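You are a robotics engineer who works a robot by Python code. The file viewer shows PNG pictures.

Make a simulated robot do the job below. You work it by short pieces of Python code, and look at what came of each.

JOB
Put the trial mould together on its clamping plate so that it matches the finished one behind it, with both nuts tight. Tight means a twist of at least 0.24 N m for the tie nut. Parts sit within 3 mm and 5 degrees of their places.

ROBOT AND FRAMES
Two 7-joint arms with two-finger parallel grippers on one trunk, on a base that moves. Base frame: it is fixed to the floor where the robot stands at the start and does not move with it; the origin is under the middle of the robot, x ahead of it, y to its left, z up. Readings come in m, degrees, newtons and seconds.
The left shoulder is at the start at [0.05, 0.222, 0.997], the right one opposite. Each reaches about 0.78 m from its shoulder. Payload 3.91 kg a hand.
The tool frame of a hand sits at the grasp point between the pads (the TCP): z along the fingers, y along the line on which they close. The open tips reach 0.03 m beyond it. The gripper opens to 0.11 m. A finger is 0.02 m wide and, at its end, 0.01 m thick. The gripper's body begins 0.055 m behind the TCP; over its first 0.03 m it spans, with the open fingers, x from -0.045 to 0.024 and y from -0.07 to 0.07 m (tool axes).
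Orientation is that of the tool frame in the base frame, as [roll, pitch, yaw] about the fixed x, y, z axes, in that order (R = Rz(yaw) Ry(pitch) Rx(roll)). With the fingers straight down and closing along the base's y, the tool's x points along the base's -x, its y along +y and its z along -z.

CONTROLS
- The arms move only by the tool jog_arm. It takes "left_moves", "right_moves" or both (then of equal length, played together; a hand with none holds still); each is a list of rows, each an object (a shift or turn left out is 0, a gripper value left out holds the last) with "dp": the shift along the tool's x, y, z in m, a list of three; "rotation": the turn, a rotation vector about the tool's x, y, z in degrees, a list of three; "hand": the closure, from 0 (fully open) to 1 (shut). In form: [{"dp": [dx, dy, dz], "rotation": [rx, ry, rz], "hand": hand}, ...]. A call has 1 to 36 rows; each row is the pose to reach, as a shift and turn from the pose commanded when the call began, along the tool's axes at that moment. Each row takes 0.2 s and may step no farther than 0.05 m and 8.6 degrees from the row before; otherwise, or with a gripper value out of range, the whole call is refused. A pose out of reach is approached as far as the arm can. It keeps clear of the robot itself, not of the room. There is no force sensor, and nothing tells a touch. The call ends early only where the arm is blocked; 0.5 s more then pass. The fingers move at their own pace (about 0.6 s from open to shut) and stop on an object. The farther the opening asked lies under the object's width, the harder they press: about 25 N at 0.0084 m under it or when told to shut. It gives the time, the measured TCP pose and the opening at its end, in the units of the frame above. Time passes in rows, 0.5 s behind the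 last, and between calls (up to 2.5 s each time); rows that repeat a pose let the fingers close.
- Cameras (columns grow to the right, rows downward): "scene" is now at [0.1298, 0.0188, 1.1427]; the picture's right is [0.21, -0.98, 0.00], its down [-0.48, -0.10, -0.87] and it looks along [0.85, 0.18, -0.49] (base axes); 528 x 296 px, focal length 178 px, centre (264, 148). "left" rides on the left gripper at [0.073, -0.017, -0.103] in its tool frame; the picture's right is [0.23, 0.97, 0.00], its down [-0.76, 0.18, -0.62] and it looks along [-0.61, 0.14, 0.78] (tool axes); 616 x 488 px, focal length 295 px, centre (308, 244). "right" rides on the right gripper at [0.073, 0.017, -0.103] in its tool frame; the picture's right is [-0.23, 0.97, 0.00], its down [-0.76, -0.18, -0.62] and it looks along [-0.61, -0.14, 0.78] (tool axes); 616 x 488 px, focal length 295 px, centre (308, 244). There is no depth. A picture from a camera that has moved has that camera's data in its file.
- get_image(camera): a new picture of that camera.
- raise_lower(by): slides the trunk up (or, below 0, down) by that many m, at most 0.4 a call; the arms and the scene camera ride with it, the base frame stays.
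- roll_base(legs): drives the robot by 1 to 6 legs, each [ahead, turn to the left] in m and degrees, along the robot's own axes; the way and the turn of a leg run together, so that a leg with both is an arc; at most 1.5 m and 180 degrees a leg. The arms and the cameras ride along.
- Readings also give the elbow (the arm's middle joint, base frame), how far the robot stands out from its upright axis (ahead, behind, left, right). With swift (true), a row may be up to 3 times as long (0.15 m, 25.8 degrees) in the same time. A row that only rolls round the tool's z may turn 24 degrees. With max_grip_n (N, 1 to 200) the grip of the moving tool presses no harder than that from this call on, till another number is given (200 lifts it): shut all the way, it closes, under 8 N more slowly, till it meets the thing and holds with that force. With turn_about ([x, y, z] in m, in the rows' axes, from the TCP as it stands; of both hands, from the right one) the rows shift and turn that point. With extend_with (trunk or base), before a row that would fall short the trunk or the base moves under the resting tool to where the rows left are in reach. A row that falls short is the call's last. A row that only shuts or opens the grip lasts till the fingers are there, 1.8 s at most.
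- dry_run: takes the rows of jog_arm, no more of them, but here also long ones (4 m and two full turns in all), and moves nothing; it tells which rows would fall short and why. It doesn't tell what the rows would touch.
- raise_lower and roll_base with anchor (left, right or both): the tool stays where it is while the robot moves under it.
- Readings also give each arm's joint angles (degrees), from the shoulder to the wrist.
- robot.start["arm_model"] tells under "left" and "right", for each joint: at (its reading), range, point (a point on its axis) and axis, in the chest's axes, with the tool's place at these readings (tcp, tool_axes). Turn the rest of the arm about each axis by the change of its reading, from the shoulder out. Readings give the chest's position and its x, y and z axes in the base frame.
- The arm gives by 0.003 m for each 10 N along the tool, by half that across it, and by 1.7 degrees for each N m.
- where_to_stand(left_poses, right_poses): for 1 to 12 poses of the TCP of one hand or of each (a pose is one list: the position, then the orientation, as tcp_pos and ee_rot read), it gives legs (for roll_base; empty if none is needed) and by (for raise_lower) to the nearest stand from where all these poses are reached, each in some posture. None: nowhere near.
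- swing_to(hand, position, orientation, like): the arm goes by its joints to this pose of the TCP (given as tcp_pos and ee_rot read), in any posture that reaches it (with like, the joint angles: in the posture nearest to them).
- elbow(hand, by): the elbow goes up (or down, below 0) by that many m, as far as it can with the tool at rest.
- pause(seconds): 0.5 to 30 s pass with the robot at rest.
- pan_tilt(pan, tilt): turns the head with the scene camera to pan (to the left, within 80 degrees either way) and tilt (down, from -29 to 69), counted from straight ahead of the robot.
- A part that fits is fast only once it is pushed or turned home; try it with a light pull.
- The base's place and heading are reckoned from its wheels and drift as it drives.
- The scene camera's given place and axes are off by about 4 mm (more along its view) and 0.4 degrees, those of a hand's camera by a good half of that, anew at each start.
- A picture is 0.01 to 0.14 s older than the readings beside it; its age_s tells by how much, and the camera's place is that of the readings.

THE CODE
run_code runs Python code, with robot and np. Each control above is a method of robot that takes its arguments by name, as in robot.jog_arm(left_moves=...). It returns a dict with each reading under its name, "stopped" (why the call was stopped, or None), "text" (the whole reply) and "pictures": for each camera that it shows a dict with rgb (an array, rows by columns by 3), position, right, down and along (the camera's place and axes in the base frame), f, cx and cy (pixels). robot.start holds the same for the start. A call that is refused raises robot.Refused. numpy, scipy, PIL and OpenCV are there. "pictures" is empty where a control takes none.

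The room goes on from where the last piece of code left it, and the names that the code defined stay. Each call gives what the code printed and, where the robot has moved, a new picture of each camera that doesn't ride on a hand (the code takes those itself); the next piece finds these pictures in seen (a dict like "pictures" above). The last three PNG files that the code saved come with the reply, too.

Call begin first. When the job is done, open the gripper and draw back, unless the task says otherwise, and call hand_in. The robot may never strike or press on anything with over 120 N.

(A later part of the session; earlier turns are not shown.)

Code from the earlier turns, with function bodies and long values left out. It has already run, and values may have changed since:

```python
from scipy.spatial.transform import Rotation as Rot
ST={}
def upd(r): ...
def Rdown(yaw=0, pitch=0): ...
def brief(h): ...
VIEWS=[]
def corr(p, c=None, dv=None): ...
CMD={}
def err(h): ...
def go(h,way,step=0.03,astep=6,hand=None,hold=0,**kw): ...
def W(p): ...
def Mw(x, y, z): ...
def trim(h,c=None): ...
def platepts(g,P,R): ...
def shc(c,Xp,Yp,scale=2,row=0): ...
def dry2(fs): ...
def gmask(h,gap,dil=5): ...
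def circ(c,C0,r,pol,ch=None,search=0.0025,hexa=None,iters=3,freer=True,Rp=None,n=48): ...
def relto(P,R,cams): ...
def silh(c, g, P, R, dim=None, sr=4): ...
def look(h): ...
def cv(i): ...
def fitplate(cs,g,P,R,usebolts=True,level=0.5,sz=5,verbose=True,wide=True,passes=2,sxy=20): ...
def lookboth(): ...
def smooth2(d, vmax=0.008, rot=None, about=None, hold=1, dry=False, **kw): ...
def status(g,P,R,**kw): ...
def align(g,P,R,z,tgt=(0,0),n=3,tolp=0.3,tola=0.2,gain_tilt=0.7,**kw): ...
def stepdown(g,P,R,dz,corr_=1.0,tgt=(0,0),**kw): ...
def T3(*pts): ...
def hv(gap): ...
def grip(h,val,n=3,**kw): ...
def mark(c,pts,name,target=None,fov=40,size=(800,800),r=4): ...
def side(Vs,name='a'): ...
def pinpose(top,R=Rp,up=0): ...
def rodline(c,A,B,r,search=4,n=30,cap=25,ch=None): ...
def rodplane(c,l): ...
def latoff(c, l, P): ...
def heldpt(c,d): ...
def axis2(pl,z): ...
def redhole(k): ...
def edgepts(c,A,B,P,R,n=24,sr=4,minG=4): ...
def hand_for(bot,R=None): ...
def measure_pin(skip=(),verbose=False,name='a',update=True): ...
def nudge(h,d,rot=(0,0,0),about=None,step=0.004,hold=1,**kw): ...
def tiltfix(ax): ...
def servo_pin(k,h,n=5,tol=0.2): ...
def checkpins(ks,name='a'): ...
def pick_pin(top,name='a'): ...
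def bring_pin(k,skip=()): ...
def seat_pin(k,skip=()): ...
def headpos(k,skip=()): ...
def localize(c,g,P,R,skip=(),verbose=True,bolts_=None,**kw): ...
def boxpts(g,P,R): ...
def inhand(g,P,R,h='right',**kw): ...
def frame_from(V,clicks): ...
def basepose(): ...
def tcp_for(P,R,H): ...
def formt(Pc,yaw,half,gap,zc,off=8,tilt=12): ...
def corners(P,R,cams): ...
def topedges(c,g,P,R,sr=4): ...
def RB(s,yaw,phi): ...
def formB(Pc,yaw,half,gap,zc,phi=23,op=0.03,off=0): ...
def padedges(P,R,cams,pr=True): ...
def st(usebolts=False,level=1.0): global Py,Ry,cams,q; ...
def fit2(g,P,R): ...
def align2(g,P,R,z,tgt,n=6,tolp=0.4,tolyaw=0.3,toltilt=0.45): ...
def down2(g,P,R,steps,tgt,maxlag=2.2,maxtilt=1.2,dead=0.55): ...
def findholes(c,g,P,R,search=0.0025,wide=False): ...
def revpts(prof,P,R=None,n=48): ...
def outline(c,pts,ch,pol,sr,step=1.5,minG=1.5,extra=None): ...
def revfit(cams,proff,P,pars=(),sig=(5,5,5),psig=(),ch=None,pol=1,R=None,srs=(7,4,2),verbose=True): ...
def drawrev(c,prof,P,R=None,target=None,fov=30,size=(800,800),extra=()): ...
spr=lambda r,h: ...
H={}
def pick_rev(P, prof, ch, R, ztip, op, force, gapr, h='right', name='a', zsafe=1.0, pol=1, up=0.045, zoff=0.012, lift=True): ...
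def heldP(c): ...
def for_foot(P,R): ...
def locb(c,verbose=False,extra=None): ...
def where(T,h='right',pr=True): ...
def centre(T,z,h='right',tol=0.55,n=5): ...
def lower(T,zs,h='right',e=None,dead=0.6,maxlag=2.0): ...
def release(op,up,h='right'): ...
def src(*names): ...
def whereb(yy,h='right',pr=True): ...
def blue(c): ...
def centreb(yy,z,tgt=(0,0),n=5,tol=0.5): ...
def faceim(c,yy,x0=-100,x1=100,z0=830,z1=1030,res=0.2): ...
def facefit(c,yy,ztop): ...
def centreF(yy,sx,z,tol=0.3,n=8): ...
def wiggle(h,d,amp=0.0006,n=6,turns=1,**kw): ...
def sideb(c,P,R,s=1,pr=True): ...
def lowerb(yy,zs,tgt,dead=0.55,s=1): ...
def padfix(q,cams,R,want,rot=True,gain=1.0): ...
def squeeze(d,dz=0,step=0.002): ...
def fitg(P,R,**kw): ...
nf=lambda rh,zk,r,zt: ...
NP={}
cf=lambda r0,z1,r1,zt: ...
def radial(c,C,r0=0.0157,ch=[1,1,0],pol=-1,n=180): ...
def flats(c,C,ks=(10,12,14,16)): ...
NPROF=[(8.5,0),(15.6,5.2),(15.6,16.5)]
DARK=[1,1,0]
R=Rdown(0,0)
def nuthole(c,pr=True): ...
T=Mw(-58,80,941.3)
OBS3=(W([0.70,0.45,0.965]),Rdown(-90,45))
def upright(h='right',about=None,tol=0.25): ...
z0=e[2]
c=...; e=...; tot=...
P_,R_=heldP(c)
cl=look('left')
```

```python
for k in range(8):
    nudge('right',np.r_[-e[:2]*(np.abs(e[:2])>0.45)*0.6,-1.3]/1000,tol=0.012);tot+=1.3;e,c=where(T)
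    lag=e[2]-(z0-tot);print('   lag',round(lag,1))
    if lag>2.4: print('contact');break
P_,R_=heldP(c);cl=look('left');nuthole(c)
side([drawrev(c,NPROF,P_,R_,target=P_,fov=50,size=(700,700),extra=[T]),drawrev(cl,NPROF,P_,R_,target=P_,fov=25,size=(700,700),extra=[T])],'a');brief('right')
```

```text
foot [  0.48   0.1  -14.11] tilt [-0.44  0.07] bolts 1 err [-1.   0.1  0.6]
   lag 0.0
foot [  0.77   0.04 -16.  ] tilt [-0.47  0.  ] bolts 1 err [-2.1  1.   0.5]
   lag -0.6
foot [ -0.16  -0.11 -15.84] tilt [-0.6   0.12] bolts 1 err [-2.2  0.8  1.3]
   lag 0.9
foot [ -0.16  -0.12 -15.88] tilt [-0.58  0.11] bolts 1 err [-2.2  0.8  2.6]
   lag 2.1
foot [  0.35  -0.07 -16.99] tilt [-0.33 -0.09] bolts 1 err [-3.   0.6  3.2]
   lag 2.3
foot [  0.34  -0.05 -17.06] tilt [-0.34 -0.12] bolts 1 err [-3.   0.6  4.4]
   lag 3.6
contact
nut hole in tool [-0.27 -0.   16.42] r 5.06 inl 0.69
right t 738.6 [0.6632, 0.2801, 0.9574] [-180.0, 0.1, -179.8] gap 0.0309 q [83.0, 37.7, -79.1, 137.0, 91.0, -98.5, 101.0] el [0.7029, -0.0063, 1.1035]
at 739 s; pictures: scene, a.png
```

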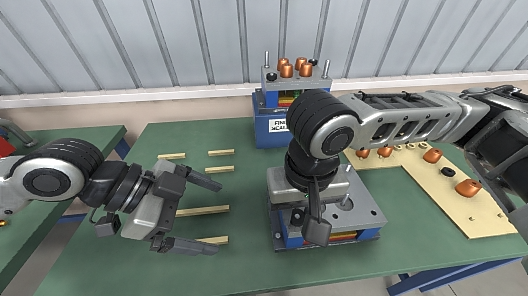

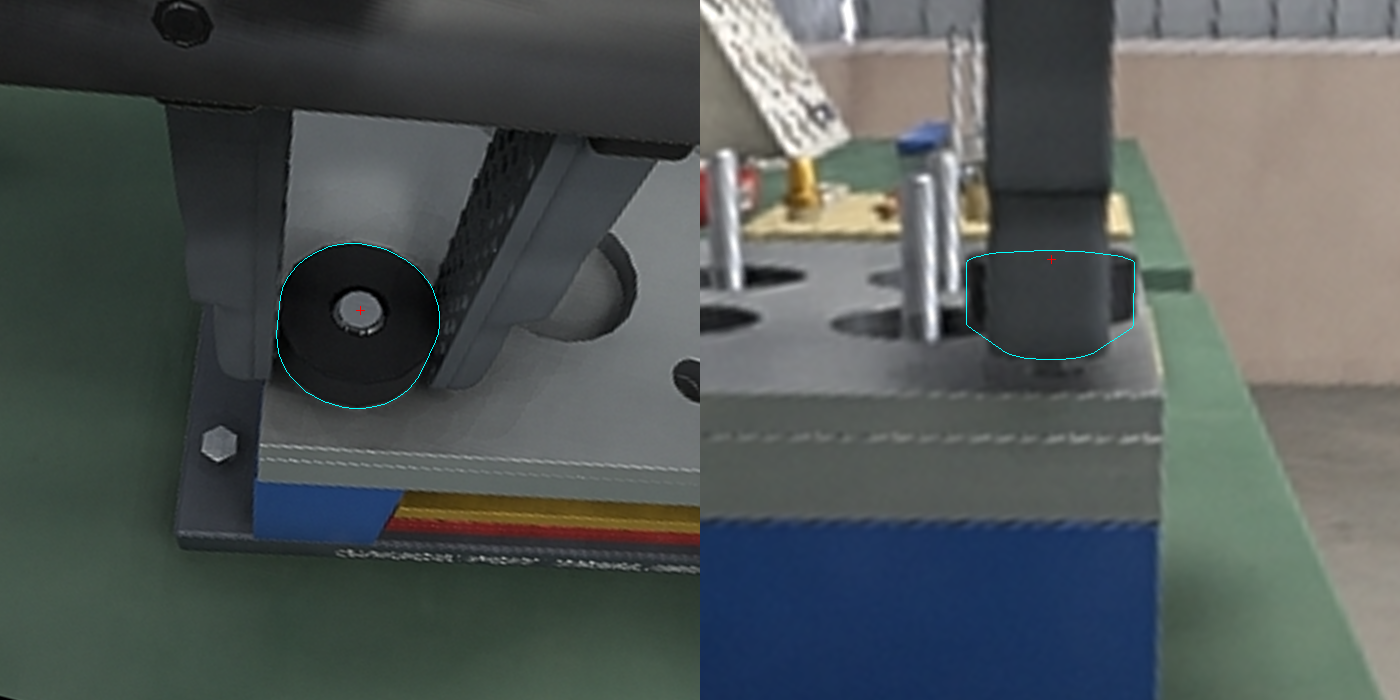

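```python
def q7(h='right'): return ST[h+'_joint angles'][6]
def roll(deg,h='right',rate=20,hand=None,hold=1,**kw):
    n=int(np.ceil(abs(deg)/rate));p,R=CMD[h]
    rows=[dict(dp=[0,0,0],rotation=[0,0,float(deg*min(i,n)/n)],**({} if hand is None else dict(hand=hand))) for i in range(1,n+1+hold)]
    r=upd(robot.jog_arm(**{h+'_moves':rows},**kw));CMD[h]=(p,R*Rot.from_euler('z',deg,degrees=True))
    extra=[l for l in r['text'].split('\n') if l.split(':')[0] not in ST]
    if extra or r['stopped']: print('NOTE',extra,r['stopped'])
    e,a=err(h);print('roll',deg,'q',ST[h+'_joint angles'],'err',e,a,'gap',ST[h+'_finger_gap'],'z',ST[h+'_tcp_pos'][2]);return r
nudge('right',[-0.0005,0,0.0012],tol=0.012);e,c=where(T)
roll(60,rate=10);e,c=where(T)
P_,R_=heldP(c);cl=look('left')
side([drawrev(c,NPROF,P_,R_,target=P_,fov=50,size=(700,700),extra=[T]),drawrev(cl,NPROF,P_,R_,target=P_,fov=25,size=(700,700),extra=[T])],'a')
```

```text
foot [  0.36  -0.06 -17.1 ] tilt [-0.31 -0.13] bolts 1 err [-2.5  0.6  3.2]
roll 60 q [82.4, 37.5, -78.8, 137.0, 90.7, -98.9, 161.1] err [-2.1  0.1  1.3] [-0.16 -0.17  0.2 ] gap 0.03 z 0.9555
foot [ -0.23   0.29 -18.46] tilt [-0.07  0.3 ] bolts 2 err [-2.1  0.1  1.3]
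at 741 s; pictures: scene, a.png
```

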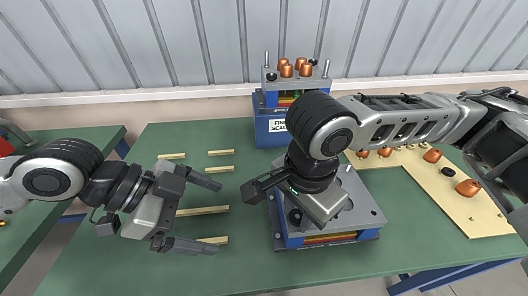

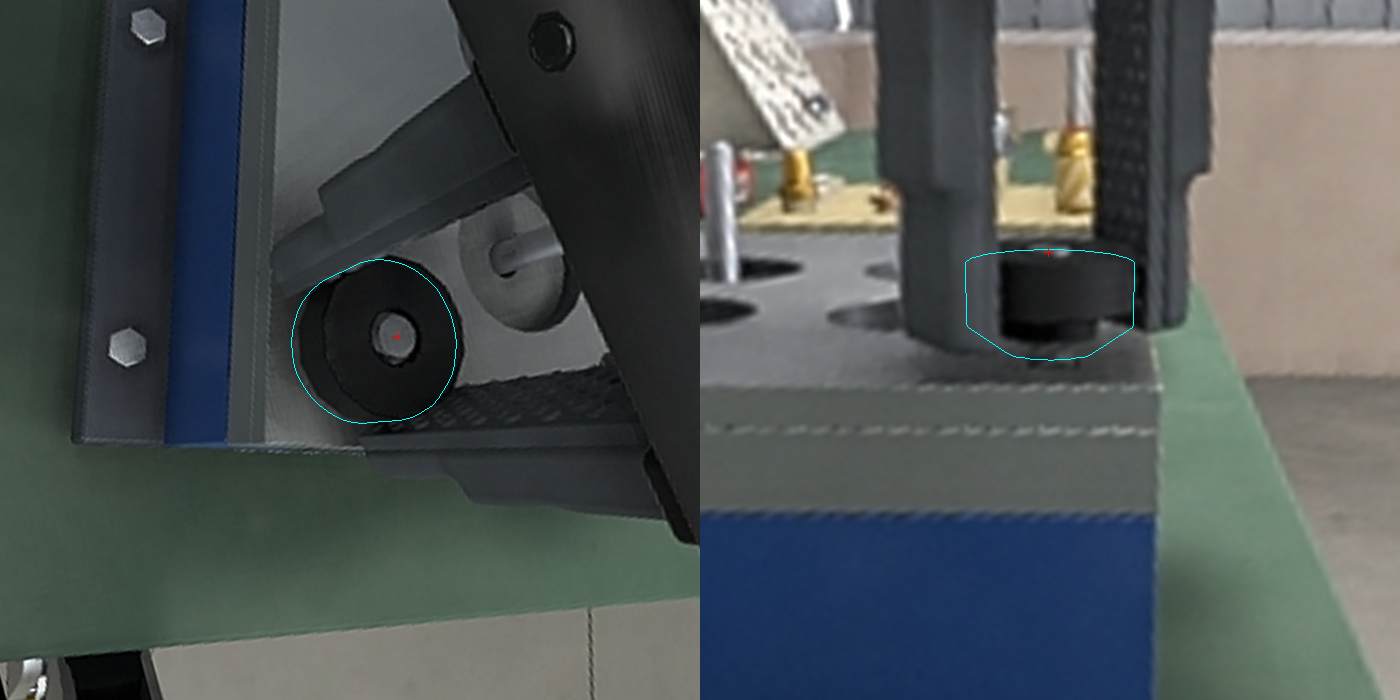

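```python
def nutfit(c,T,z0,pr=True):
    Cc,r,rms,inl=circ(c,T,0.0037,1,search=0.002)
    if inl<0.6 or np.linalg.norm(Cc-T)>0.0025: print('stud not found',inl);Cc=np.array(T)
    P,_,il=revfit([c],lambda:NPROF,np.r_[Cc[:2],z0/1000],sig=(0.02,0.02,8),ch=DARK,pol=-1,srs=(6,3,2),verbose=False)
    f,rr,n=flats(c,P+[0,0,0.0165],ks=(14,))
    if pr: print('   nut foot z %.2f inl %.2f | stud off'%(P[2]*1000,il),np.round((Cc-T)[:2]*1000,2),'r %.2f'%(r*1000),'| flats',f[14][0],'phase',f[14][1],'n',n,'| in tool',np.round(c['R'].inv().apply(P-c['tcp'])*1000,1))
    return P,f[14][1]
Pn,ph=nutfit(c,T,924.5)
side([drawrev(c,NPROF,Pn,target=Pn+[0,0,0.01],fov=30,size=(700,700),extra=[T]),drawrev(cl,NPROF,Pn,target=Pn,fov=20,size=(700,700),extra=[T])],'a')
cprev=corr(VIEWS[-4]) if False else None
print(len(VIEWS))
```

```text
nut foot z 924.41 inl 0.99 | stud off [ 0.2 -0.2] r 4.07 | flats 0.137 phase 5.2 n 52 | in tool [-0.2  0.1 31.1]
478
at 741 s; pictures: a.png
```

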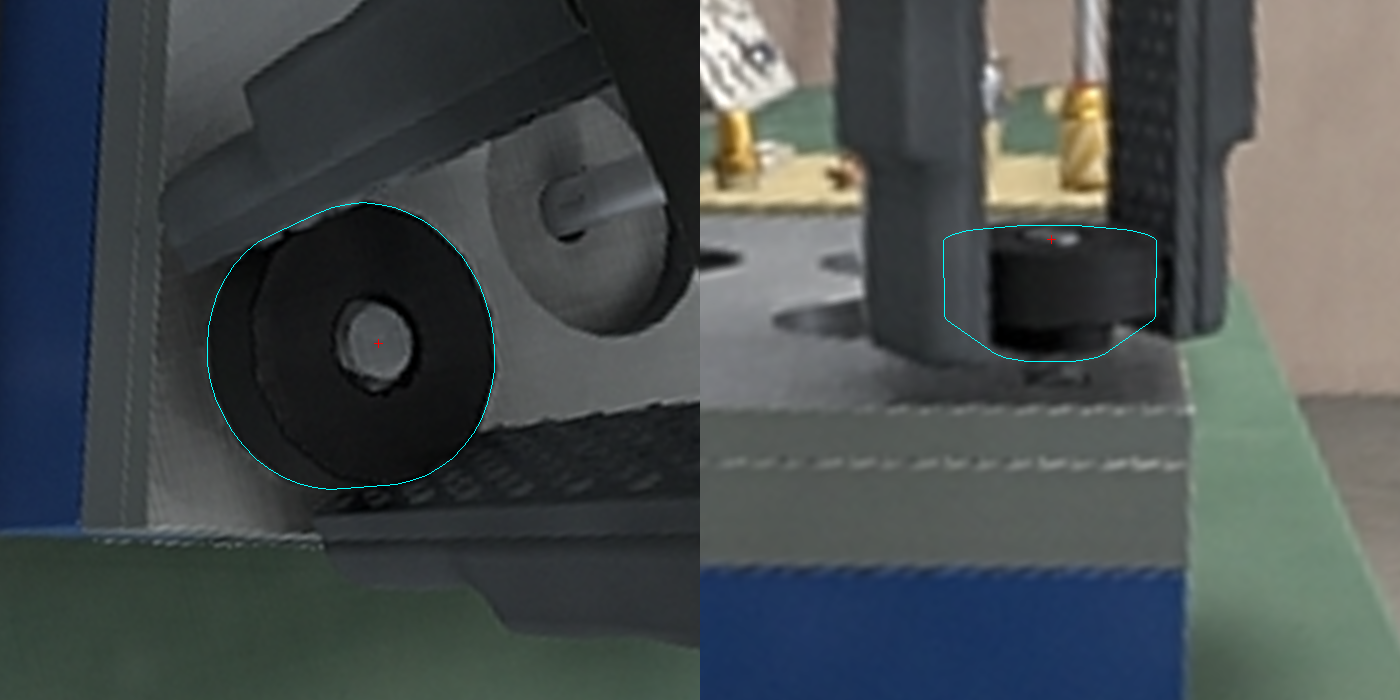

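```python
def recentre(T,Pn,ztool=33.3,h='right',n=3,tol=0.55):
    # bring the open hand's axis onto the stud; the nut's foot at ztool along the tool
    for i in range(n+1):
        c=locb(look(h));VIEWS.pop();Pn,ph=nutfit(c,T,Pn[2]*1000,pr=(i==0))
        t=c['R'].inv().apply(Pn-c['tcp'])*1000-[0,0,ztool]
        if (np.abs(t[:2]).max()<tol and abs(t[2])<0.9) or i==n: break
        nudge(h,c['R'].apply(t*(np.abs(t)>[0.4,0.4,0.7])*0.8)/1000,tol=0.012)
    print('   hand off by',np.round(t,2));return Pn,ph,c
grip('right',hv(0.034),n=2,tol=0.012);grip('right',hv(0.044),n=2,tol=0.012);print(err('right'))
Pn,ph,c=recentre(T,Pn)
trim('right',c)
roll(-300,rate=22)
Pn,ph,c=recentre(T,Pn)
cl=look('left')
side([drawrev(c,NPROF,Pn,target=Pn+[0,0,0.01],fov=50,size=(700,700),extra=[T]),drawrev(cl,NPROF,Pn,target=Pn,fov=25,size=(700,700),extra=[T])],'a')
```

```text
(array([-0.5,  0.7,  0.6]), array([-0.16, -0.17,  0.2 ]))
   nut foot z 924.48 inl 0.93 | stud off [-0.05  0.13] r 4.06 | flats 0.158 phase 5.2 n 83 | in tool [-0.8 -0.4 29. ]
   hand off by [ 0.3  -0.5  -0.36]
roll -300 q [80.7, 37.6, -77.1, 137.0, 90.4, -100.0, -139.4] err [-0.9  0.9 -1. ] [0.4  0.15 0.19] gap 0.0437 z 0.9572
   nut foot z 924.72 inl 0.78 | stud off [0.34 0.53] r 4.55 | flats 0.117 phase 3.8 n 82 | in tool [-0.   0.1 32.7]
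   hand off by [-0.01  0.12 -0.62]
at 746 s; pictures: scene, a.png
```

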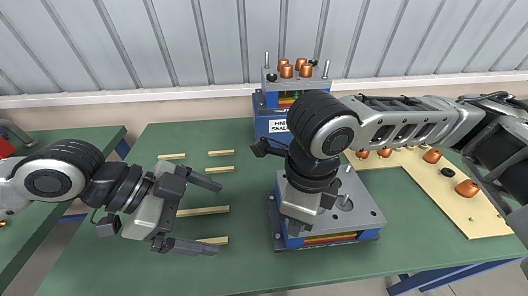

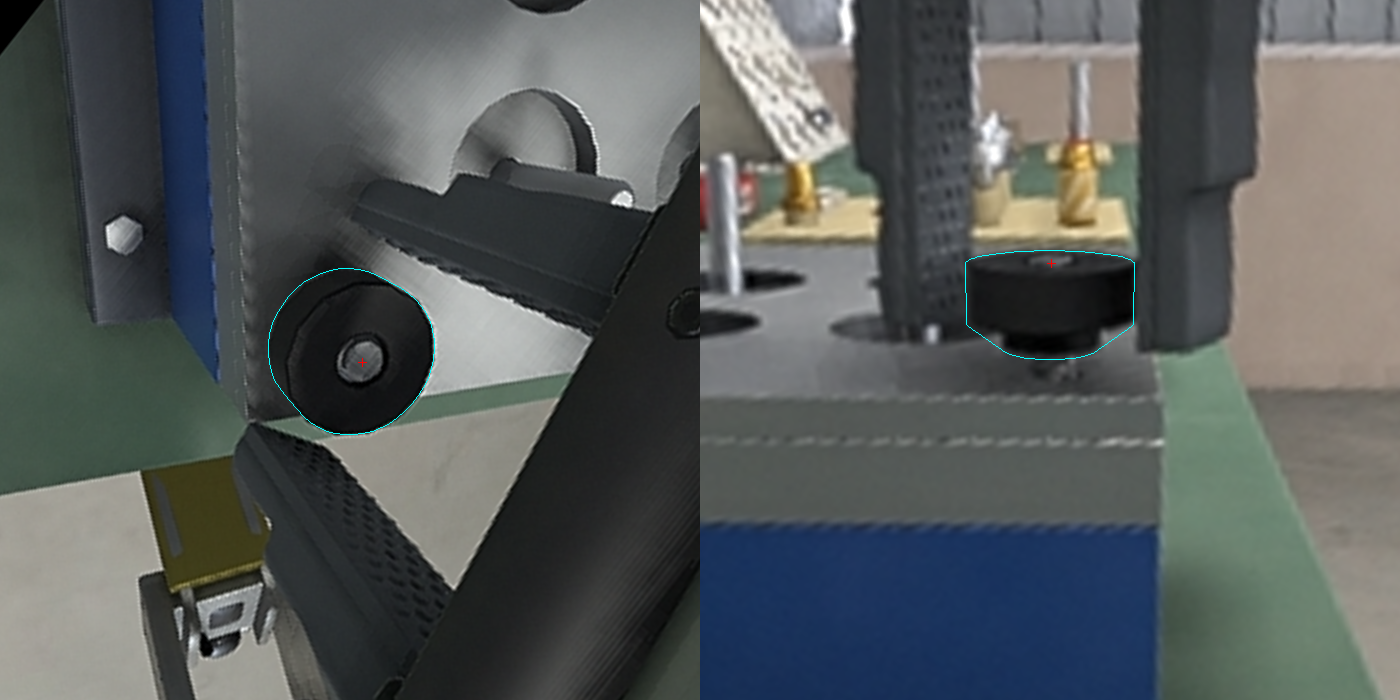

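```python
def chk(T,Pn,h='right'):
    c=locb(look(h));VIEWS.pop();Pn,ph=nutfit(c,T,Pn[2]*1000);return Pn,ph,c
grip('right',1.0,n=3,max_grip_n=200,tol=0.012);print(ST['right_finger_gap'],err('right'))
Pn,ph,c=chk(T,Pn)
nudge('right',[0,0,-0.001],tol=0.012)
for k in range(3):
    roll(100,rate=14);Pn,ph,c=chk(T,Pn)
cl=look('left')
side([drawrev(c,NPROF,Pn,target=Pn+[0,0,0.01],fov=50,size=(700,700),extra=[T]),drawrev(cl,NPROF,Pn,target=Pn,fov=25,size=(700,700),extra=[T])],'a')
```

```text
0.0313 (array([-1.3,  1.1, -1. ]), array([ 0.51, -0.26, -0.11]))
   nut foot z 925.84 inl 0.44 | stud off [0.29 0.71] r 4.70 | flats 0.121 phase 4.7 n 55 | in tool [ 0.6  0.1 31.8]
roll 100 q [80.5, 37.4, -77.1, 137.3, 89.9, -100.2, -38.7] err [-1.3  1.2 -0.4] [ 0.27 -0.28 -0.21] gap 0.0313 z 0.9568
   nut foot z 924.18 inl 0.83 | stud off [-0.4  -1.35] r 4.05 | flats 0.137 phase 7.6 n 56 | in tool [-0.4  0.2 33.2]
roll 100 q [80.6, 37.3, -78.1, 137.2, 89.3, -99.8, 61.3] err [-0.9  0.1 -0.7] [ 0.03 -0.36 -0.21] gap 0.0313 z 0.9565
   nut foot z 923.70 inl 0.92 | stud off [ 0.08 -0.14] r 4.06 | flats 0.143 phase 10.5 n 56 | in tool [-0.7  0.1 33.8]
roll 100 q [79.6, 37.7, -77.4, 137.1, 89.2, -99.8, 160.6] err [-0.7 -0.1 -1.2] [ 0.55  0.1  -0.01] gap 0.0313 z 0.956
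   nut foot z 923.13 inl 0.96 | stud off [ 0.25 -0.22] r 4.03 | flats 0.169 phase -10.7 n 56 | in tool [-0.5  0.2 33.4]
at 753 s; pictures: scene, a.png
```

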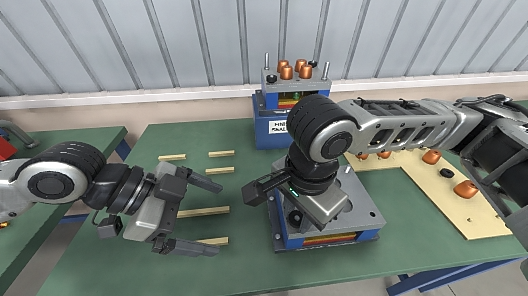

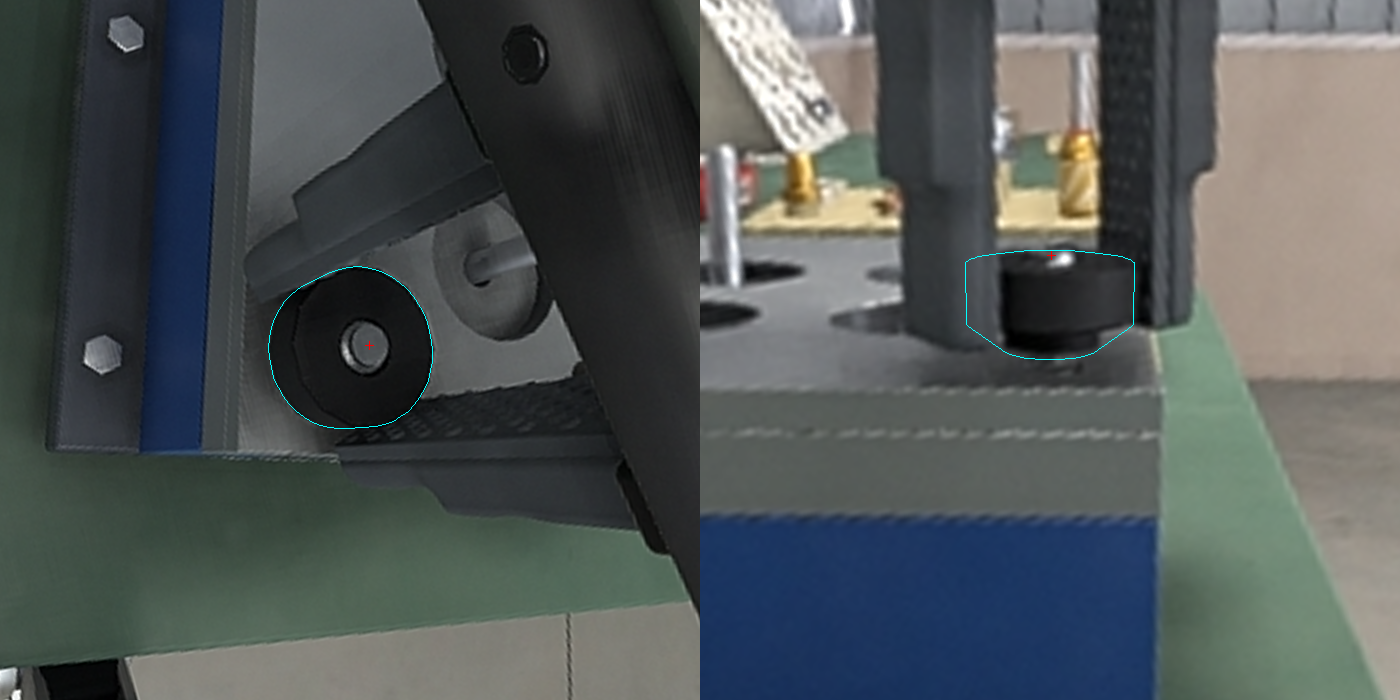

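```python
def regrip(T,Pn,back,h='right'):
    a0=err(h)[1][2];grip(h,hv(0.034),n=2,tol=0.012);grip(h,hv(0.044),n=2,tol=0.012);print('spring-back',round(err(h)[1][2]-a0,2))
    Pn,ph,c=recentre(T,Pn,ztool=33.8);trim(h,c)
    roll(-back,rate=22)
    grip(h,1.0,n=3,max_grip_n=200,tol=0.012);print('gap',ST[h+'_finger_gap'],err(h))
    return Pn
Pn=regrip(T,Pn,312)
nudge('right',[0,0,-0.0007],tol=0.012)
for k in range(2):
    roll(156,rate=16);Pn,ph,c=chk(T,Pn)
Pn=regrip(T,Pn,324)
nudge('right',[0,0,-0.0007],tol=0.012)
for k in range(3):
    roll(108,rate=14);Pn,ph,c=chk(T,Pn)
cl=look('left')
side([drawrev(c,NPROF,Pn,target=Pn+[0,0,0.01],fov=50,size=(700,700),extra=[T]),drawrev(cl,NPROF,Pn,target=Pn,fov=25,size=(700,700),extra=[T])],'a')
```

```text
spring-back -0.21
   nut foot z 923.14 inl 0.92 | stud off [ 0.19 -0.31] r 4.04 | flats 0.159 phase -10.9 n 80 | in tool [ 0.2 -0.8 33.4]
   hand off by [-0.19  0.2   0.15]
roll -312 q [79.5, 37.4, -77.8, 137.2, 88.5, -100.0, -151.0] err [0.3 0.1 0.3] [-0.44  0.28  0.07] gap 0.0439 z 0.9578
gap 0.0297 (array([-0. ,  0.3,  0.6]), array([-0.35,  0.25,  0.17]))
roll 156 q [78.7, 37.3, -77.1, 137.3, 88.1, -100.5, 5.2] err [0.1 0.9 0.6] [-0.24  0.16 -0.03] gap 0.0297 z 0.9574
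   nut foot z 922.53 inl 0.98 | stud off [-0.23  0.32] r 4.03 | flats 0.149 phase 11.6 n 51 | in tool [-0.2  0.2 34.8]
roll 156 q [78.5, 37.1, -76.5, 137.2, 88.4, -101.1, 161.2] err [0.2 0.7 0. ] [-0.35  0.25 -0.13] gap 0.0297 z 0.9568
   nut foot z 921.96 inl 1.00 | stud off [0.16 0.05] r 4.03 | flats 0.14 phase 9.8 n 51 | in tool [ 0.2  0.2 34.3]
spring-back 0.1
   nut foot z 921.95 inl 0.92 | stud off [0.18 0.04] r 4.04 | flats 0.152 phase 10.0 n 92 | in tool [ 0.1  0.2 34.3]
   hand off by [0.14 0.21 0.55]
roll -324 q [80.5, 37.6, -77.7, 137.3, 89.5, -99.6, -163.2] err [-0.3  0.4  0.8] [ 0.35 -0.02  0.34] gap 0.0439 z 0.9573
gap 0.0299 (array([-0.4,  0.3,  0.8]), array([ 0.35, -0.02,  0.34]))
roll 108 q [79.9, 37.6, -77.5, 137.2, 89.2, -99.8, -54.9] err [-0.7  0.9  1.1] [0.42 0.1  0.14] gap 0.0299 z 0.9569
   nut foot z 921.66 inl 0.89 | stud off [1.38 0.18] r 4.12 | flats 0.172 phase 4.1 n 46 | in tool [-0.8  0.1 36.2]
roll 108 q [79.7, 37.4, -77.2, 137.5, 88.8, -100.3, 53.5] err [-0.2  1.   0.6] [ 0.45 -0.27 -0.06] gap 0.0299 z 0.9564
   nut foot z 920.92 inl 0.91 | stud off [0.23 0.58] r 4.06 | flats 0.156 phase -1.1 n 52 | in tool [-0.3  0.1 35.8]
roll 108 q [78.8, 37.1, -76.6, 137.3, 88.6, -101.0, 161.1] err [-0.3  0.5  0.2] [ 0.12 -0.14  0.14] gap 0.0299 z 0.956
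   nut foot z 920.51 inl 0.95 | stud off [ 0.36 -0.28] r 4.04 | flats 0.15 phase -5.7 n 52 | in tool [-0.1  0.2 35.4]
at 778 s; pictures: scene, a.png
```

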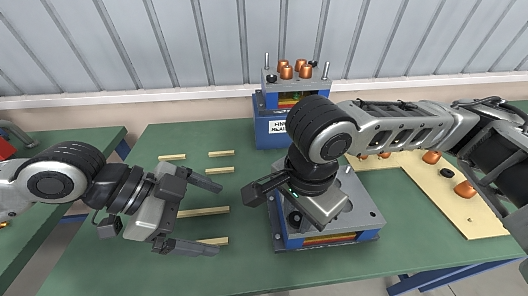

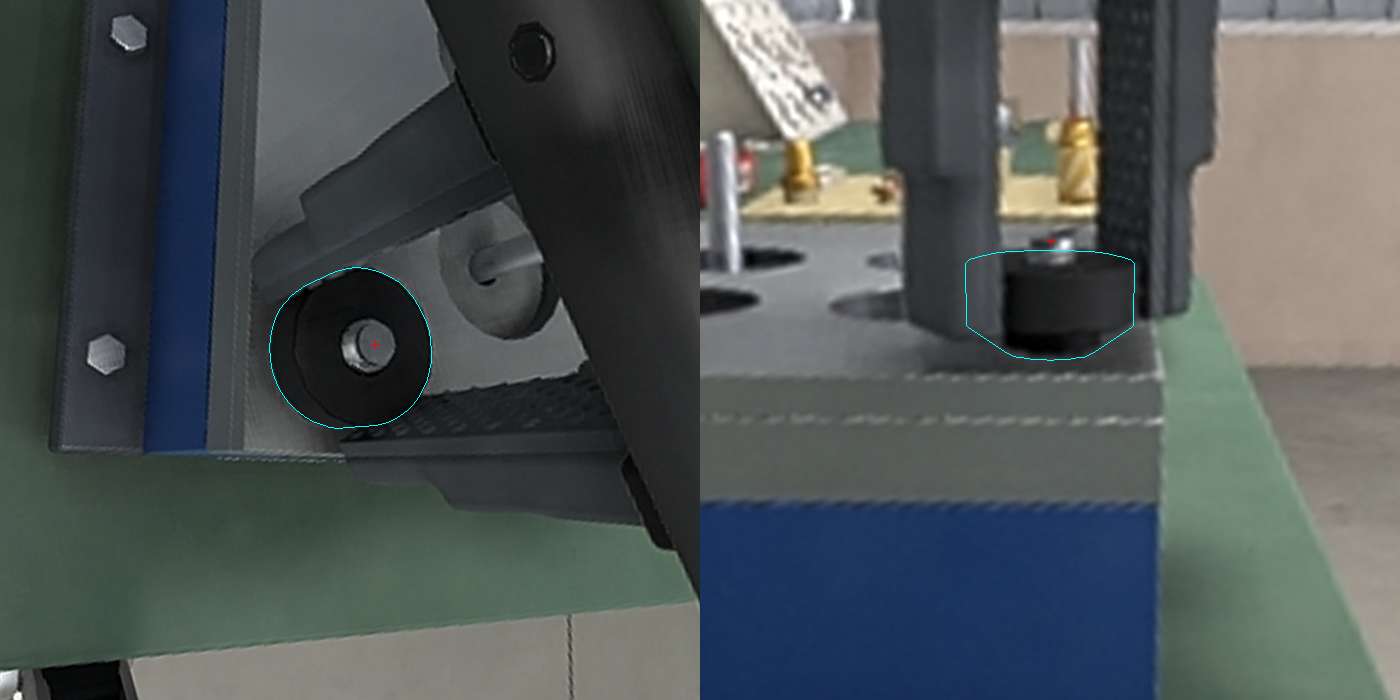

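```python
def regrip(T,Pn,back,h='right',ztool=33.0):
    a0=err(h)[1][2];grip(h,hv(0.034),n=2,tol=0.012);grip(h,hv(0.044),n=2,tol=0.012);print('spring-back',round(err(h)[1][2]-a0,2))
    Pn,ph,c=recentre(T,Pn,ztool=ztool,tol=0.5);trim(h,c)
    roll(-back,rate=22)
    grip(h,1.0,n=3,max_grip_n=200,tol=0.012);print('gap',ST[h+'_finger_gap'],err(h))
    return Pn
def snug(T,Pn,step=24,qmax=168,h='right',rate=8):
    g0=ST[h+'_finger_gap'];a0=err(h)[1][2]
    while q7(h)+step<qmax:
        roll(step,rate=rate,hold=0);Pn,ph,c=chk(T,Pn)
        if err(h)[1][2]-a0>0.65 or ST[h+'_finger_gap']>g0+0.0005: print('RESISTS');return Pn,c,True
    return Pn,c,False
Pn=regrip(T,Pn,324)
Pn,c,ok=snug(T,Pn)
cl=look('left')
side([drawrev(c,NPROF,Pn,target=Pn+[0,0,0.01],fov=50,size=(700,700),extra=[T]),drawrev(cl,NPROF,Pn,target=Pn,fov=25,size=(700,700),extra=[T])],'a')
```

```text
spring-back 0.2
   nut foot z 920.57 inl 0.94 | stud off [ 0.25 -0.08] r 4.05 | flats 0.164 phase -5.6 n 94 | in tool [ 0.1  0.1 36. ]
   hand off by [-0.12  0.03 -0.01]
roll -324 q [80.4, 37.6, -79.0, 137.1, 88.7, -99.0, -163.2] err [-0.3  0.6  0.4] [0.01 0.25 0.11] gap 0.0439 z 0.9541
gap 0.0297 (array([-0. ,  0.6,  0.4]), array([0.2 , 0.13, 0.01]))
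roll 24 q [80.0, 37.6, -78.7, 137.1, 88.5, -99.2, -139.1] err [-0.   0.6  0.3] [ 0.19  0.22 -0.09] gap 0.0297 z 0.954
   nut foot z 922.48 inl 0.67 | stud off [0.77 0.41] r 5.08 | flats 0.162 phase -3.0 n 49 | in tool [ 0.3  0.3 32.3]
roll 24 q [79.6, 37.5, -78.3, 137.2, 88.3, -99.6, -114.8] err [-0.1  0.6  0.2] [ 0.17  0.1  -0.49] gap 0.0297 z 0.9539
   nut foot z 920.37 inl 0.91 | stud off [-0.44 -0.54] r 4.10 | flats 0.154 phase -1.2 n 50 | in tool [-1.1  0.  34.4]
roll 24 q [80.7, 37.7, -78.8, 137.3, 89.0, -98.9, -90.6] err [-0.1  0.6  0.1] [ 0.16  0.16 -0.49] gap 0.0297 z 0.9538
   nut foot z 920.36 inl 0.79 | stud off [ 1.52 -1.71] r 4.04 | flats 0.165 phase 0.1 n 50 | in tool [-0.1  0.3 32.8]
roll 24 q [80.3, 37.6, -78.5, 137.3, 88.8, -99.2, -66.9] err [-0.1  0.7  0. ] [ 0.09  0.04 -0.09] gap 0.0297 z 0.9537
   nut foot z 920.24 inl 0.77 | stud off [-0.51 -0.16] r 4.06 | flats 0.164 phase 2.2 n 50 | in tool [-0.4  0.2 33.3]
roll 24 q [79.9, 37.4, -78.2, 137.3, 88.6, -99.6, -42.9] err [-0.1  0.7 -0.1] [ 0.17 -0.01 -0.19] gap 0.0297 z 0.9536
   nut foot z 920.23 inl 0.81 | stud off [ 1.09 -0.99] r 4.07 | flats 0.132 phase 2.2 n 50 | in tool [-0.2  0.3 33. ]
roll 24 q [79.5, 37.3, -77.8, 137.3, 88.5, -100.0, -19.0] err [-0.1  0.8 -0.2] [ 0.05 -0.09 -0.09] gap 0.0297 z 0.9535
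   nut foot z 920.04 inl 0.97 | stud off [-0.69 -0.11] r 4.06 | flats 0.164 phase 5.4 n 49 | in tool [-0.4  0.2 33.3]
roll 24 q [80.0, 37.5, -78.5, 137.4, 88.4, -99.4, 5.2] err [-0.1  0.8 -0.3] [ 0.1  -0.06 -0.19] gap 0.0297 z 0.9534
   nut foot z 919.89 inl 1.00 | stud off [-0.18 -0.37] r 4.03 | flats 0.163 phase 6.9 n 50 | in tool [-0.3  0.2 33.3]
roll 24 q [79.6, 37.4, -78.1, 137.3, 88.3, -99.8, 29.3] err [-0.   0.8 -0.4] [ 0.09  0.04 -0.29] gap 0.0297 z 0.9533
   nut foot z 919.68 inl 0.98 | stud off [ 0.93 -0.2 ] r 4.05 | flats 0.167 phase 8.6 n 50 | in tool [-0.5  0.2 33.7]
roll 24 q [79.2, 37.3, -77.7, 137.3, 88.2, -100.1, 53.2] err [-0.6  0.5  0.3] [ 0.09 -0.1  -0.29] gap 0.0297 z 0.954
   nut foot z 919.54 inl 0.88 | stud off [1.88 1.26] r 4.08 | flats 0.162 phase 10.4 n 51 | in tool [-1.   0.1 34.4]
roll 24 q [78.7, 37.3, -77.3, 137.3, 88.0, -100.5, 77.3] err [-0.6  0.5  0.2] [ 0.04 -0.09 -0.29] gap 0.0297 z 0.9539
   nut foot z 919.44 inl 0.87 | stud off [-0.2   0.46] r 4.08 | flats 0.164 phase 12.2 n 51 | in tool [-0.9  0.1 34.3]
roll 24 q [79.1, 37.3, -77.9, 137.3, 88.0, -100.1, 101.2] err [-0.6  0.4  0.1] [-0.11 -0.06 -0.29] gap 0.0297 z 0.9538
   nut foot z 919.39 inl 0.99 | stud off [-0.01  0.13] r 4.03 | flats 0.158 phase -12.0 n 50 | in tool [ 0.1  0.3 32.8]
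roll 24 q [78.6, 37.3, -77.5, 137.2, 87.9, -100.4, 125.2] err [-0.6  0.4  0.1] [ 0.05 -0.05 -0.29] gap 0.0297 z 0.9538
   nut foot z 919.31 inl 1.00 | stud off [ 0.32 -0.25] r 4.04 | flats 0.166 phase -10.2 n 50 | in tool [-0.3  0.2 33.4]
roll 24 q [78.1, 37.2, -77.0, 137.2, 87.7, -100.8, 148.9] err [-0.6  0.3  0. ] [ 0.16  0.11 -0.09] gap 0.0297 z 0.9537
   nut foot z 919.27 inl 0.99 | stud off [ 0.16 -0.03] r 4.04 | flats 0.171 phase -8.3 n 49 | in tool [-0.1  0.2 33. ]
at 797 s; pictures: scene, a.png
```

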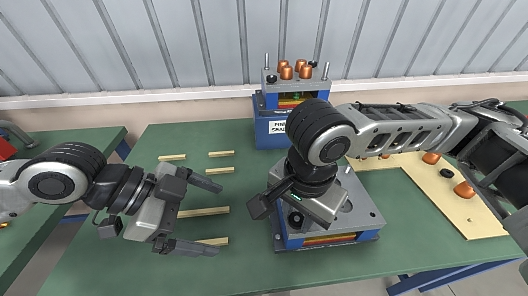

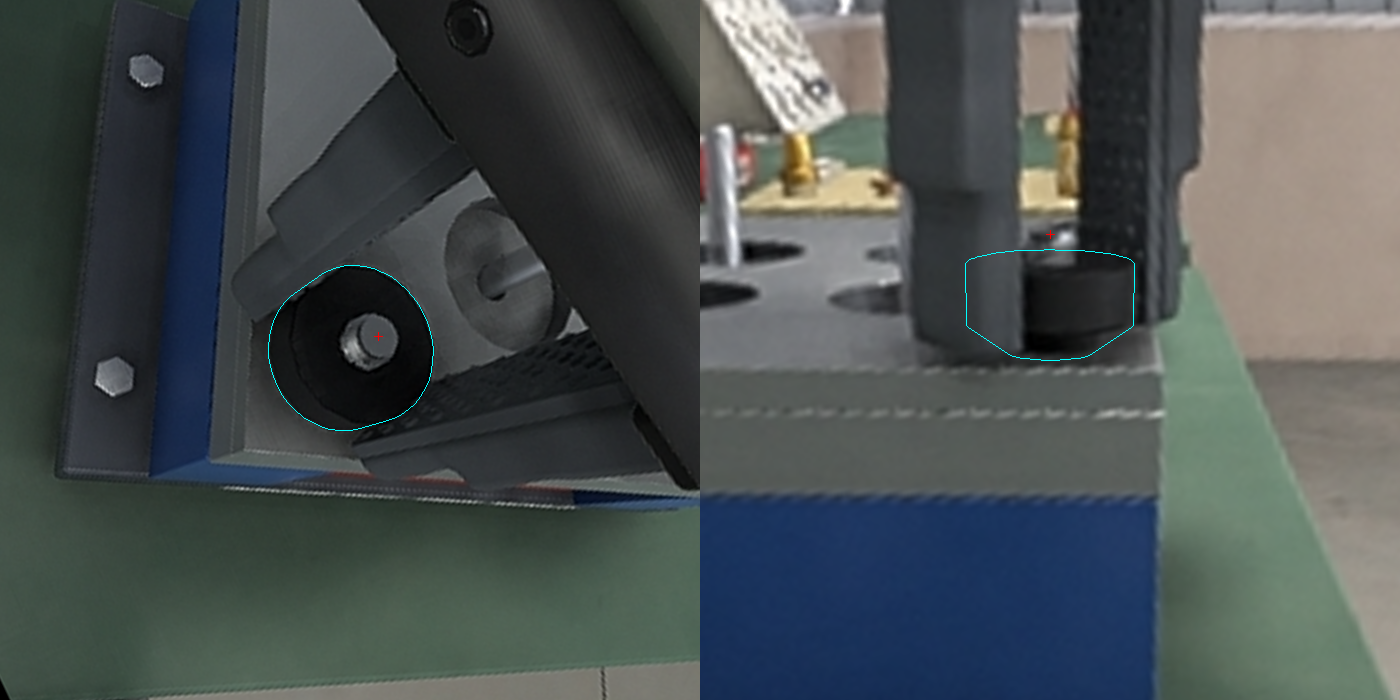

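```python
Pn=regrip(T,Pn,288)
Pn,c,ok=snug(T,Pn,step=18,rate=6)
cl=look('left')
side([drawrev(c,NPROF,Pn,target=Pn+[0,0,0.01],fov=50,size=(700,700),extra=[T]),drawrev(cl,NPROF,Pn,target=Pn,fov=25,size=(700,700),extra=[T])],'a')
```

```text
spring-back 0.0
   nut foot z 919.22 inl 0.87 | stud off [ 0.32 -0.17] r 4.04 | flats 0.161 phase -8.4 n 90 | in tool [-0.2  0.1 34.2]
   hand off by [-0.04  0.16 -0.16]
roll -288 q [79.4, 38.0, -78.4, 137.2, 88.0, -99.3, -139.5] err [-0.1 -0.6  0.4] [0.41 0.08 0.12] gap 0.0443 z 0.953
gap 0.0301 (array([-0.3, -0.6,  1.2]), array([0.42, 0.3 , 0.12]))
roll 18 q [81.3, 38.0, -79.1, 137.3, 89.4, -98.4, -121.5] err [-0.5 -0.5  1.2] [0.43 0.09 0.42] gap 0.0301 z 0.9538
   nut foot z 919.13 inl 0.88 | stud off [-0.32 -0.34] r 4.06 | flats 0.177 phase -0.6 n 51 | in tool [-0.2  0.2 34.9]
roll 18 q [81.0, 38.0, -78.9, 137.4, 89.2, -98.6, -103.2] err [-0.7 -0.4  1.1] [ 0.58 -0.1   0.22] gap 0.0301 z 0.9537
   nut foot z 919.25 inl 0.90 | stud off [-0.28 -0.24] r 4.07 | flats 0.197 phase 6.1 n 50 | in tool [-0.2  0.2 34.8]
roll 18 q [80.7, 37.8, -78.6, 137.2, 89.3, -98.8, -85.3] err [-0.6 -0.2  1. ] [0.37 0.21 0.02] gap 0.0301 z 0.9536
   nut foot z 919.07 inl 0.81 | stud off [ 0.09 -0.86] r 4.07 | flats 0.179 phase -10.8 n 39 | in tool [ 0.   0.2 34.5]
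roll 18 q [80.4, 38.0, -78.3, 137.2, 89.2, -98.9, -67.4] err [-0.6 -0.1  0.9] [0.47 0.28 0.02] gap 0.0301 z 0.9535
   nut foot z 919.00 inl 0.83 | stud off [ 0.96 -0.85] r 4.08 | flats 0.168 phase -3.6 n 52 | in tool [-0.   0.2 34.6]
roll 18 q [80.1, 37.8, -78.1, 137.3, 89.0, -99.2, -49.4] err [-1.8  1.2  1.1] [0.41 0.08 0.32] gap 0.0301 z 0.9537
   nut foot z 918.99 inl 0.72 | stud off [ 0.42 -1.08] r 4.12 | flats 0.092 phase -2.3 n 45 | in tool [ 0.4  0.5 33.7]
roll 18 q [79.8, 37.7, -77.8, 137.3, 88.9, -99.4, -31.2] err [-1.6  1.3  1. ] [0.36 0.16 0.02] gap 0.0301 z 0.9536
   nut foot z 918.85 inl 1.00 | stud off [-0.31  0.14] r 4.07 | flats 0.151 phase 11.9 n 52 | in tool [ 0.1  0.2 34.5]
roll 18 q [79.6, 37.6, -77.6, 137.3, 88.7, -99.6, -13.2] err [-1.6  1.4  0.9] [0.49 0.08 0.12] gap 0.0301 z 0.9535
   nut foot z 918.79 inl 0.96 | stud off [ 0.32 -0.82] r 4.03 | flats 0.154 phase -5.9 n 51 | in tool [ 0.5  0.3 33.7]
roll 18 q [79.2, 37.8, -78.3, 137.4, 87.7, -99.2, 4.7] err [-1.4  1.5  0.9] [ 0.32 -0.2   0.12] gap 0.0301 z 0.9535
   nut foot z 918.66 inl 0.74 | stud off [1.05 1.23] r 4.09 | flats 0.162 phase 1.8 n 53 | in tool [-0.9 -0.  36.1]
roll 18 q [78.8, 37.6, -77.9, 137.5, 87.5, -99.7, 22.6] err [-1.3  1.5  0.8] [ 0.37 -0.21  0.32] gap 0.0301 z 0.9534
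   nut foot z 918.60 inl 0.84 | stud off [0.89 1.06] r 4.07 | flats 0.165 phase 9.9 n 52 | in tool [-0.6  0.1 35.6]
roll 18 q [78.4, 37.5, -77.6, 137.2, 87.6, -100.1, 40.1] err [-0.3  0.4  0.2] [ 0.22 -0.04  0.72] gap 0.0301 z 0.9528
   nut foot z 918.61 inl 0.99 | stud off [ 0.01 -1.54] r 4.06 | flats 0.146 phase -7.6 n 51 | in tool [ 0.3  0.3 33.8]
roll 18 q [78.0, 37.5, -77.2, 137.2, 87.5, -100.3, 58.1] err [-0.3  0.2  0.2] [ 0.35 -0.12  0.62] gap 0.0301 z 0.9528
   nut foot z 918.52 inl 0.96 | stud off [0.74 0.05] r 4.05 | flats 0.162 phase 1.0 n 51 | in tool [ 0.1  0.2 34. ]
roll 18 q [80.5, 37.7, -77.6, 137.2, 89.6, -99.5, 76.3] err [-0.4 -0.   0.2] [0.4  0.04 0.52] gap 0.0311 z 0.9528
   nut foot z 918.49 inl 0.98 | stud off [ 0.35 -0.43] r 4.04 | flats 0.183 phase -11.2 n 54 | in tool [-0.2  0.1 34.2]
RESISTS
at 815 s; pictures: scene, a.png
```

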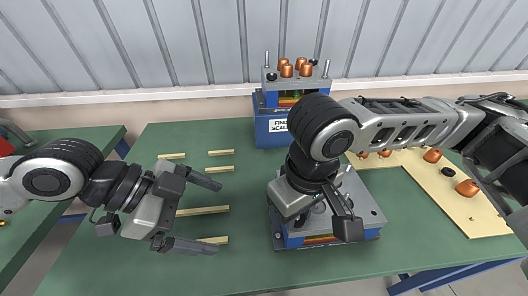

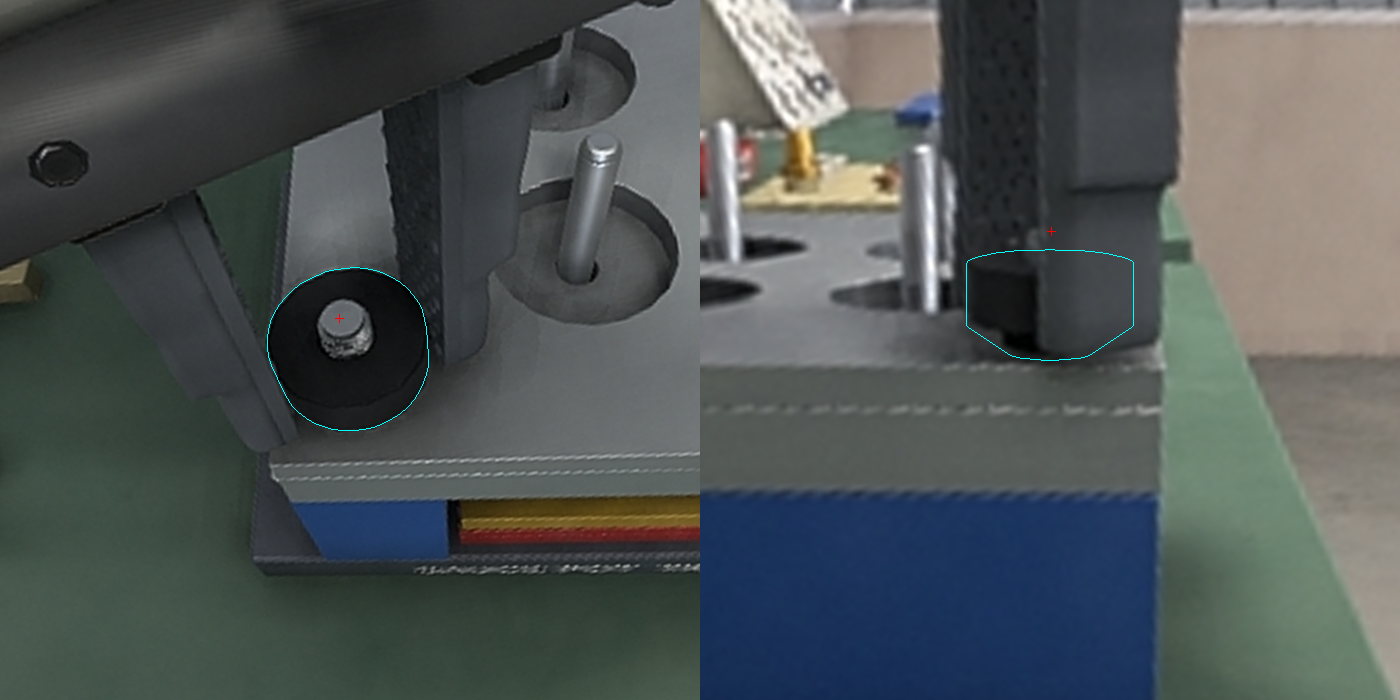

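```python
def creep(T,Pn,n,step=4,h='right'):
    for i in range(n):
        if q7(h)+step>168: break
        p,R=CMD[h];rows=[dict(dp=[0,0,0],rotation=[0,0,float(step*k/2)]) for k in (1,2)]
        upd(robot.jog_arm(**{h+'_moves':rows}));CMD[h]=(p,R*Rot.from_euler('z',step,degrees=True))
        c=locb(look(h));VIEWS.pop();Pn,ph=nutfit(c,T,Pn[2]*1000,pr=False)
        lag=(c['R']*CMD[h][1].inv()).as_rotvec(degrees=True)[2]
        print('q7',q7(h),'lag %.2f %.2f'%(err(h)[1][2],lag),'gap',ST[h+'_finger_gap'],'phase',ph,'z %.2f'%(Pn[2]*1000))
    return Pn,c
Pn,c=creep(T,Pn,14)
```

```text
q7 79.9 lag 0.82 0.82 gap 0.0312 phase -10.9 z 918.55
q7 84.5 lag 0.32 0.37 gap 0.0314 phase -11.3 z 918.54
q7 87.9 lag 0.62 0.72 gap 0.0314 phase -12.3 z 918.41
q7 92.9 lag 0.12 0.12 gap 0.0313 phase -11.2 z 918.52
q7 97.1 lag 0.02 -0.02 gap 0.0309 phase -11.9 z 918.56
q7 101.0 lag 0.02 0.19 gap 0.0304 phase -11.8 z 918.45
q7 104.5 lag 0.72 0.70 gap 0.0301 phase -11.8 z 918.51
q7 108.4 lag 0.92 0.85 gap 0.0301 phase -11.6 z 918.63
q7 112.4 lag 0.62 0.66 gap 0.0304 phase -12.4 z 918.53
q7 116.4 lag 0.52 0.57 gap 0.0307 phase -12.6 z 918.53
q7 120.3 lag 0.62 0.67 gap 0.0309 phase -12.7 z 918.55
q7 124.8 lag 0.32 0.17 gap 0.031 phase 12.7 z 918.92
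q7 128.6 lag 0.42 0.56 gap 0.031 phase 12.6 z 920.43
q7 133.0 lag 0.12 0.02 gap 0.031 phase 12.8 z 918.59
at 824 s; pictures: scene
```

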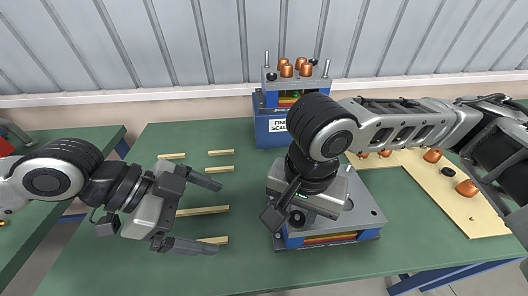

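```python
Pn,c=creep(T,Pn,2,step=3)
Pn,c=creep(T,Pn,4,step=1.5)
ya=look('right')['R'];ea=err('right')[1];qa=list(ST['right_joint angles'])
grip('right',hv(0.036),n=3,tol=0.012)
yb=look('right')['R'];eb=err('right')[1]
d=(ya*yb.inv()).as_rotvec(degrees=True);print('spring-back',d,ea-eb,'twist Nm',d[2]/1.7,qa,ST['right_joint angles'])
Pn,ph,c=chk(T,Pn)
```

```text
q7 135.9 lag 0.12 0.16 gap 0.0305 phase 12.3 z 918.56
q7 138.9 lag 0.12 0.09 gap 0.0302 phase 12.1 z 918.54
q7 140.4 lag 0.12 0.15 gap 0.0298 phase 12.1 z 918.54
q7 141.6 lag 0.42 0.35 gap 0.0298 phase 12.7 z 918.52
q7 142.7 lag 0.72 0.73 gap 0.0298 phase 11.0 z 918.61
q7 144.4 lag 0.72 0.76 gap 0.0298 phase 12.3 z 918.55
spring-back [-0.4892 -0.1274  0.6828] [-0.42  0.13  0.7 ] twist Nm 0.4016759761738637 [79.9, 37.2, -77.0, 137.0, 89.5, -100.7, 144.4] [79.8, 37.5, -76.8, 137.2, 89.3, -100.3, 144.8]
   nut foot z 918.57 inl 0.89 | stud off [ 0.4  -0.29] r 4.06 | flats 0.167 phase 11.4 n 70 | in tool [ 0.4 -0.6 34.7]
at 829 s; pictures: scene
```

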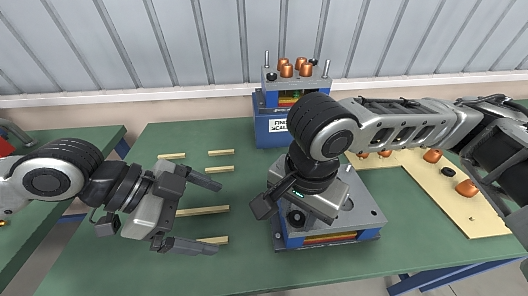

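```python
grip('right',hv(0.046),n=2,tol=0.012);trim('right')
nudge('right',[0,0,0.07],step=0.015,hold=0)
go('right',[([0.72,0.15,1.03],Rdown(-10,0)),([0.78,-0.15,1.02],Rdown(0,0))],hand=hv(0.05),hold=0)
# collision flats of nut 1 lay near the visual corners; grip, then let the nut settle on its flats
R=Rdown(3,0)
pick_rev(NP['n2'],NPROF,DARK,R,0.8311,0.05,200,(0.028,0.034),pol=-1)
c=look('right');t=nuthole(c);P_,R_=heldP(c)
side([drawrev(c,NPROF,P_,R_,target=P_+[0,0,0.01],fov=35,size=(700,700),extra=[P_+[0,0,0.0165]])],'b');brief('right')
```

```text
rev [ 789.98 -241.74  827.12] shift [-0.87  0.41  0.  ] pars [] n [106] inl 0.98
rev [ 792.07 -242.51  827.12] shift [ 2.09 -0.77  0.  ] pars [] n [134] inl 0.81
  to go [ 0.36 -0.02  2.71]
rev [ 789.93 -242.26  827.12] shift [-2.14  0.25 -0.  ] pars [] n [141] inl 0.94
  to go [ 0.36  0.15 -2.2 ]
rev [ 789.36 -242.84  827.12] shift [-0.58 -0.58 -0.  ] pars [] n [139] inl 0.82
  to go [ 0.82 -0.94 -0.67]
gap 0.031 H [ 0.8408  0.0321 32.8082]
nut hole in tool [ 1.23  0.62 16.31] r 5.64 inl 1.0
right t 842.4 [0.7902, -0.2396, 0.8764] [-179.9, -0.1, -176.8] gap 0.031 q [62.1, 80.1, -68.4, 60.9, 88.8, -82.6, -21.0] el [0.5261, -0.1353, 1.1073]
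at 842 s; pictures: scene, a.png, b.png
```

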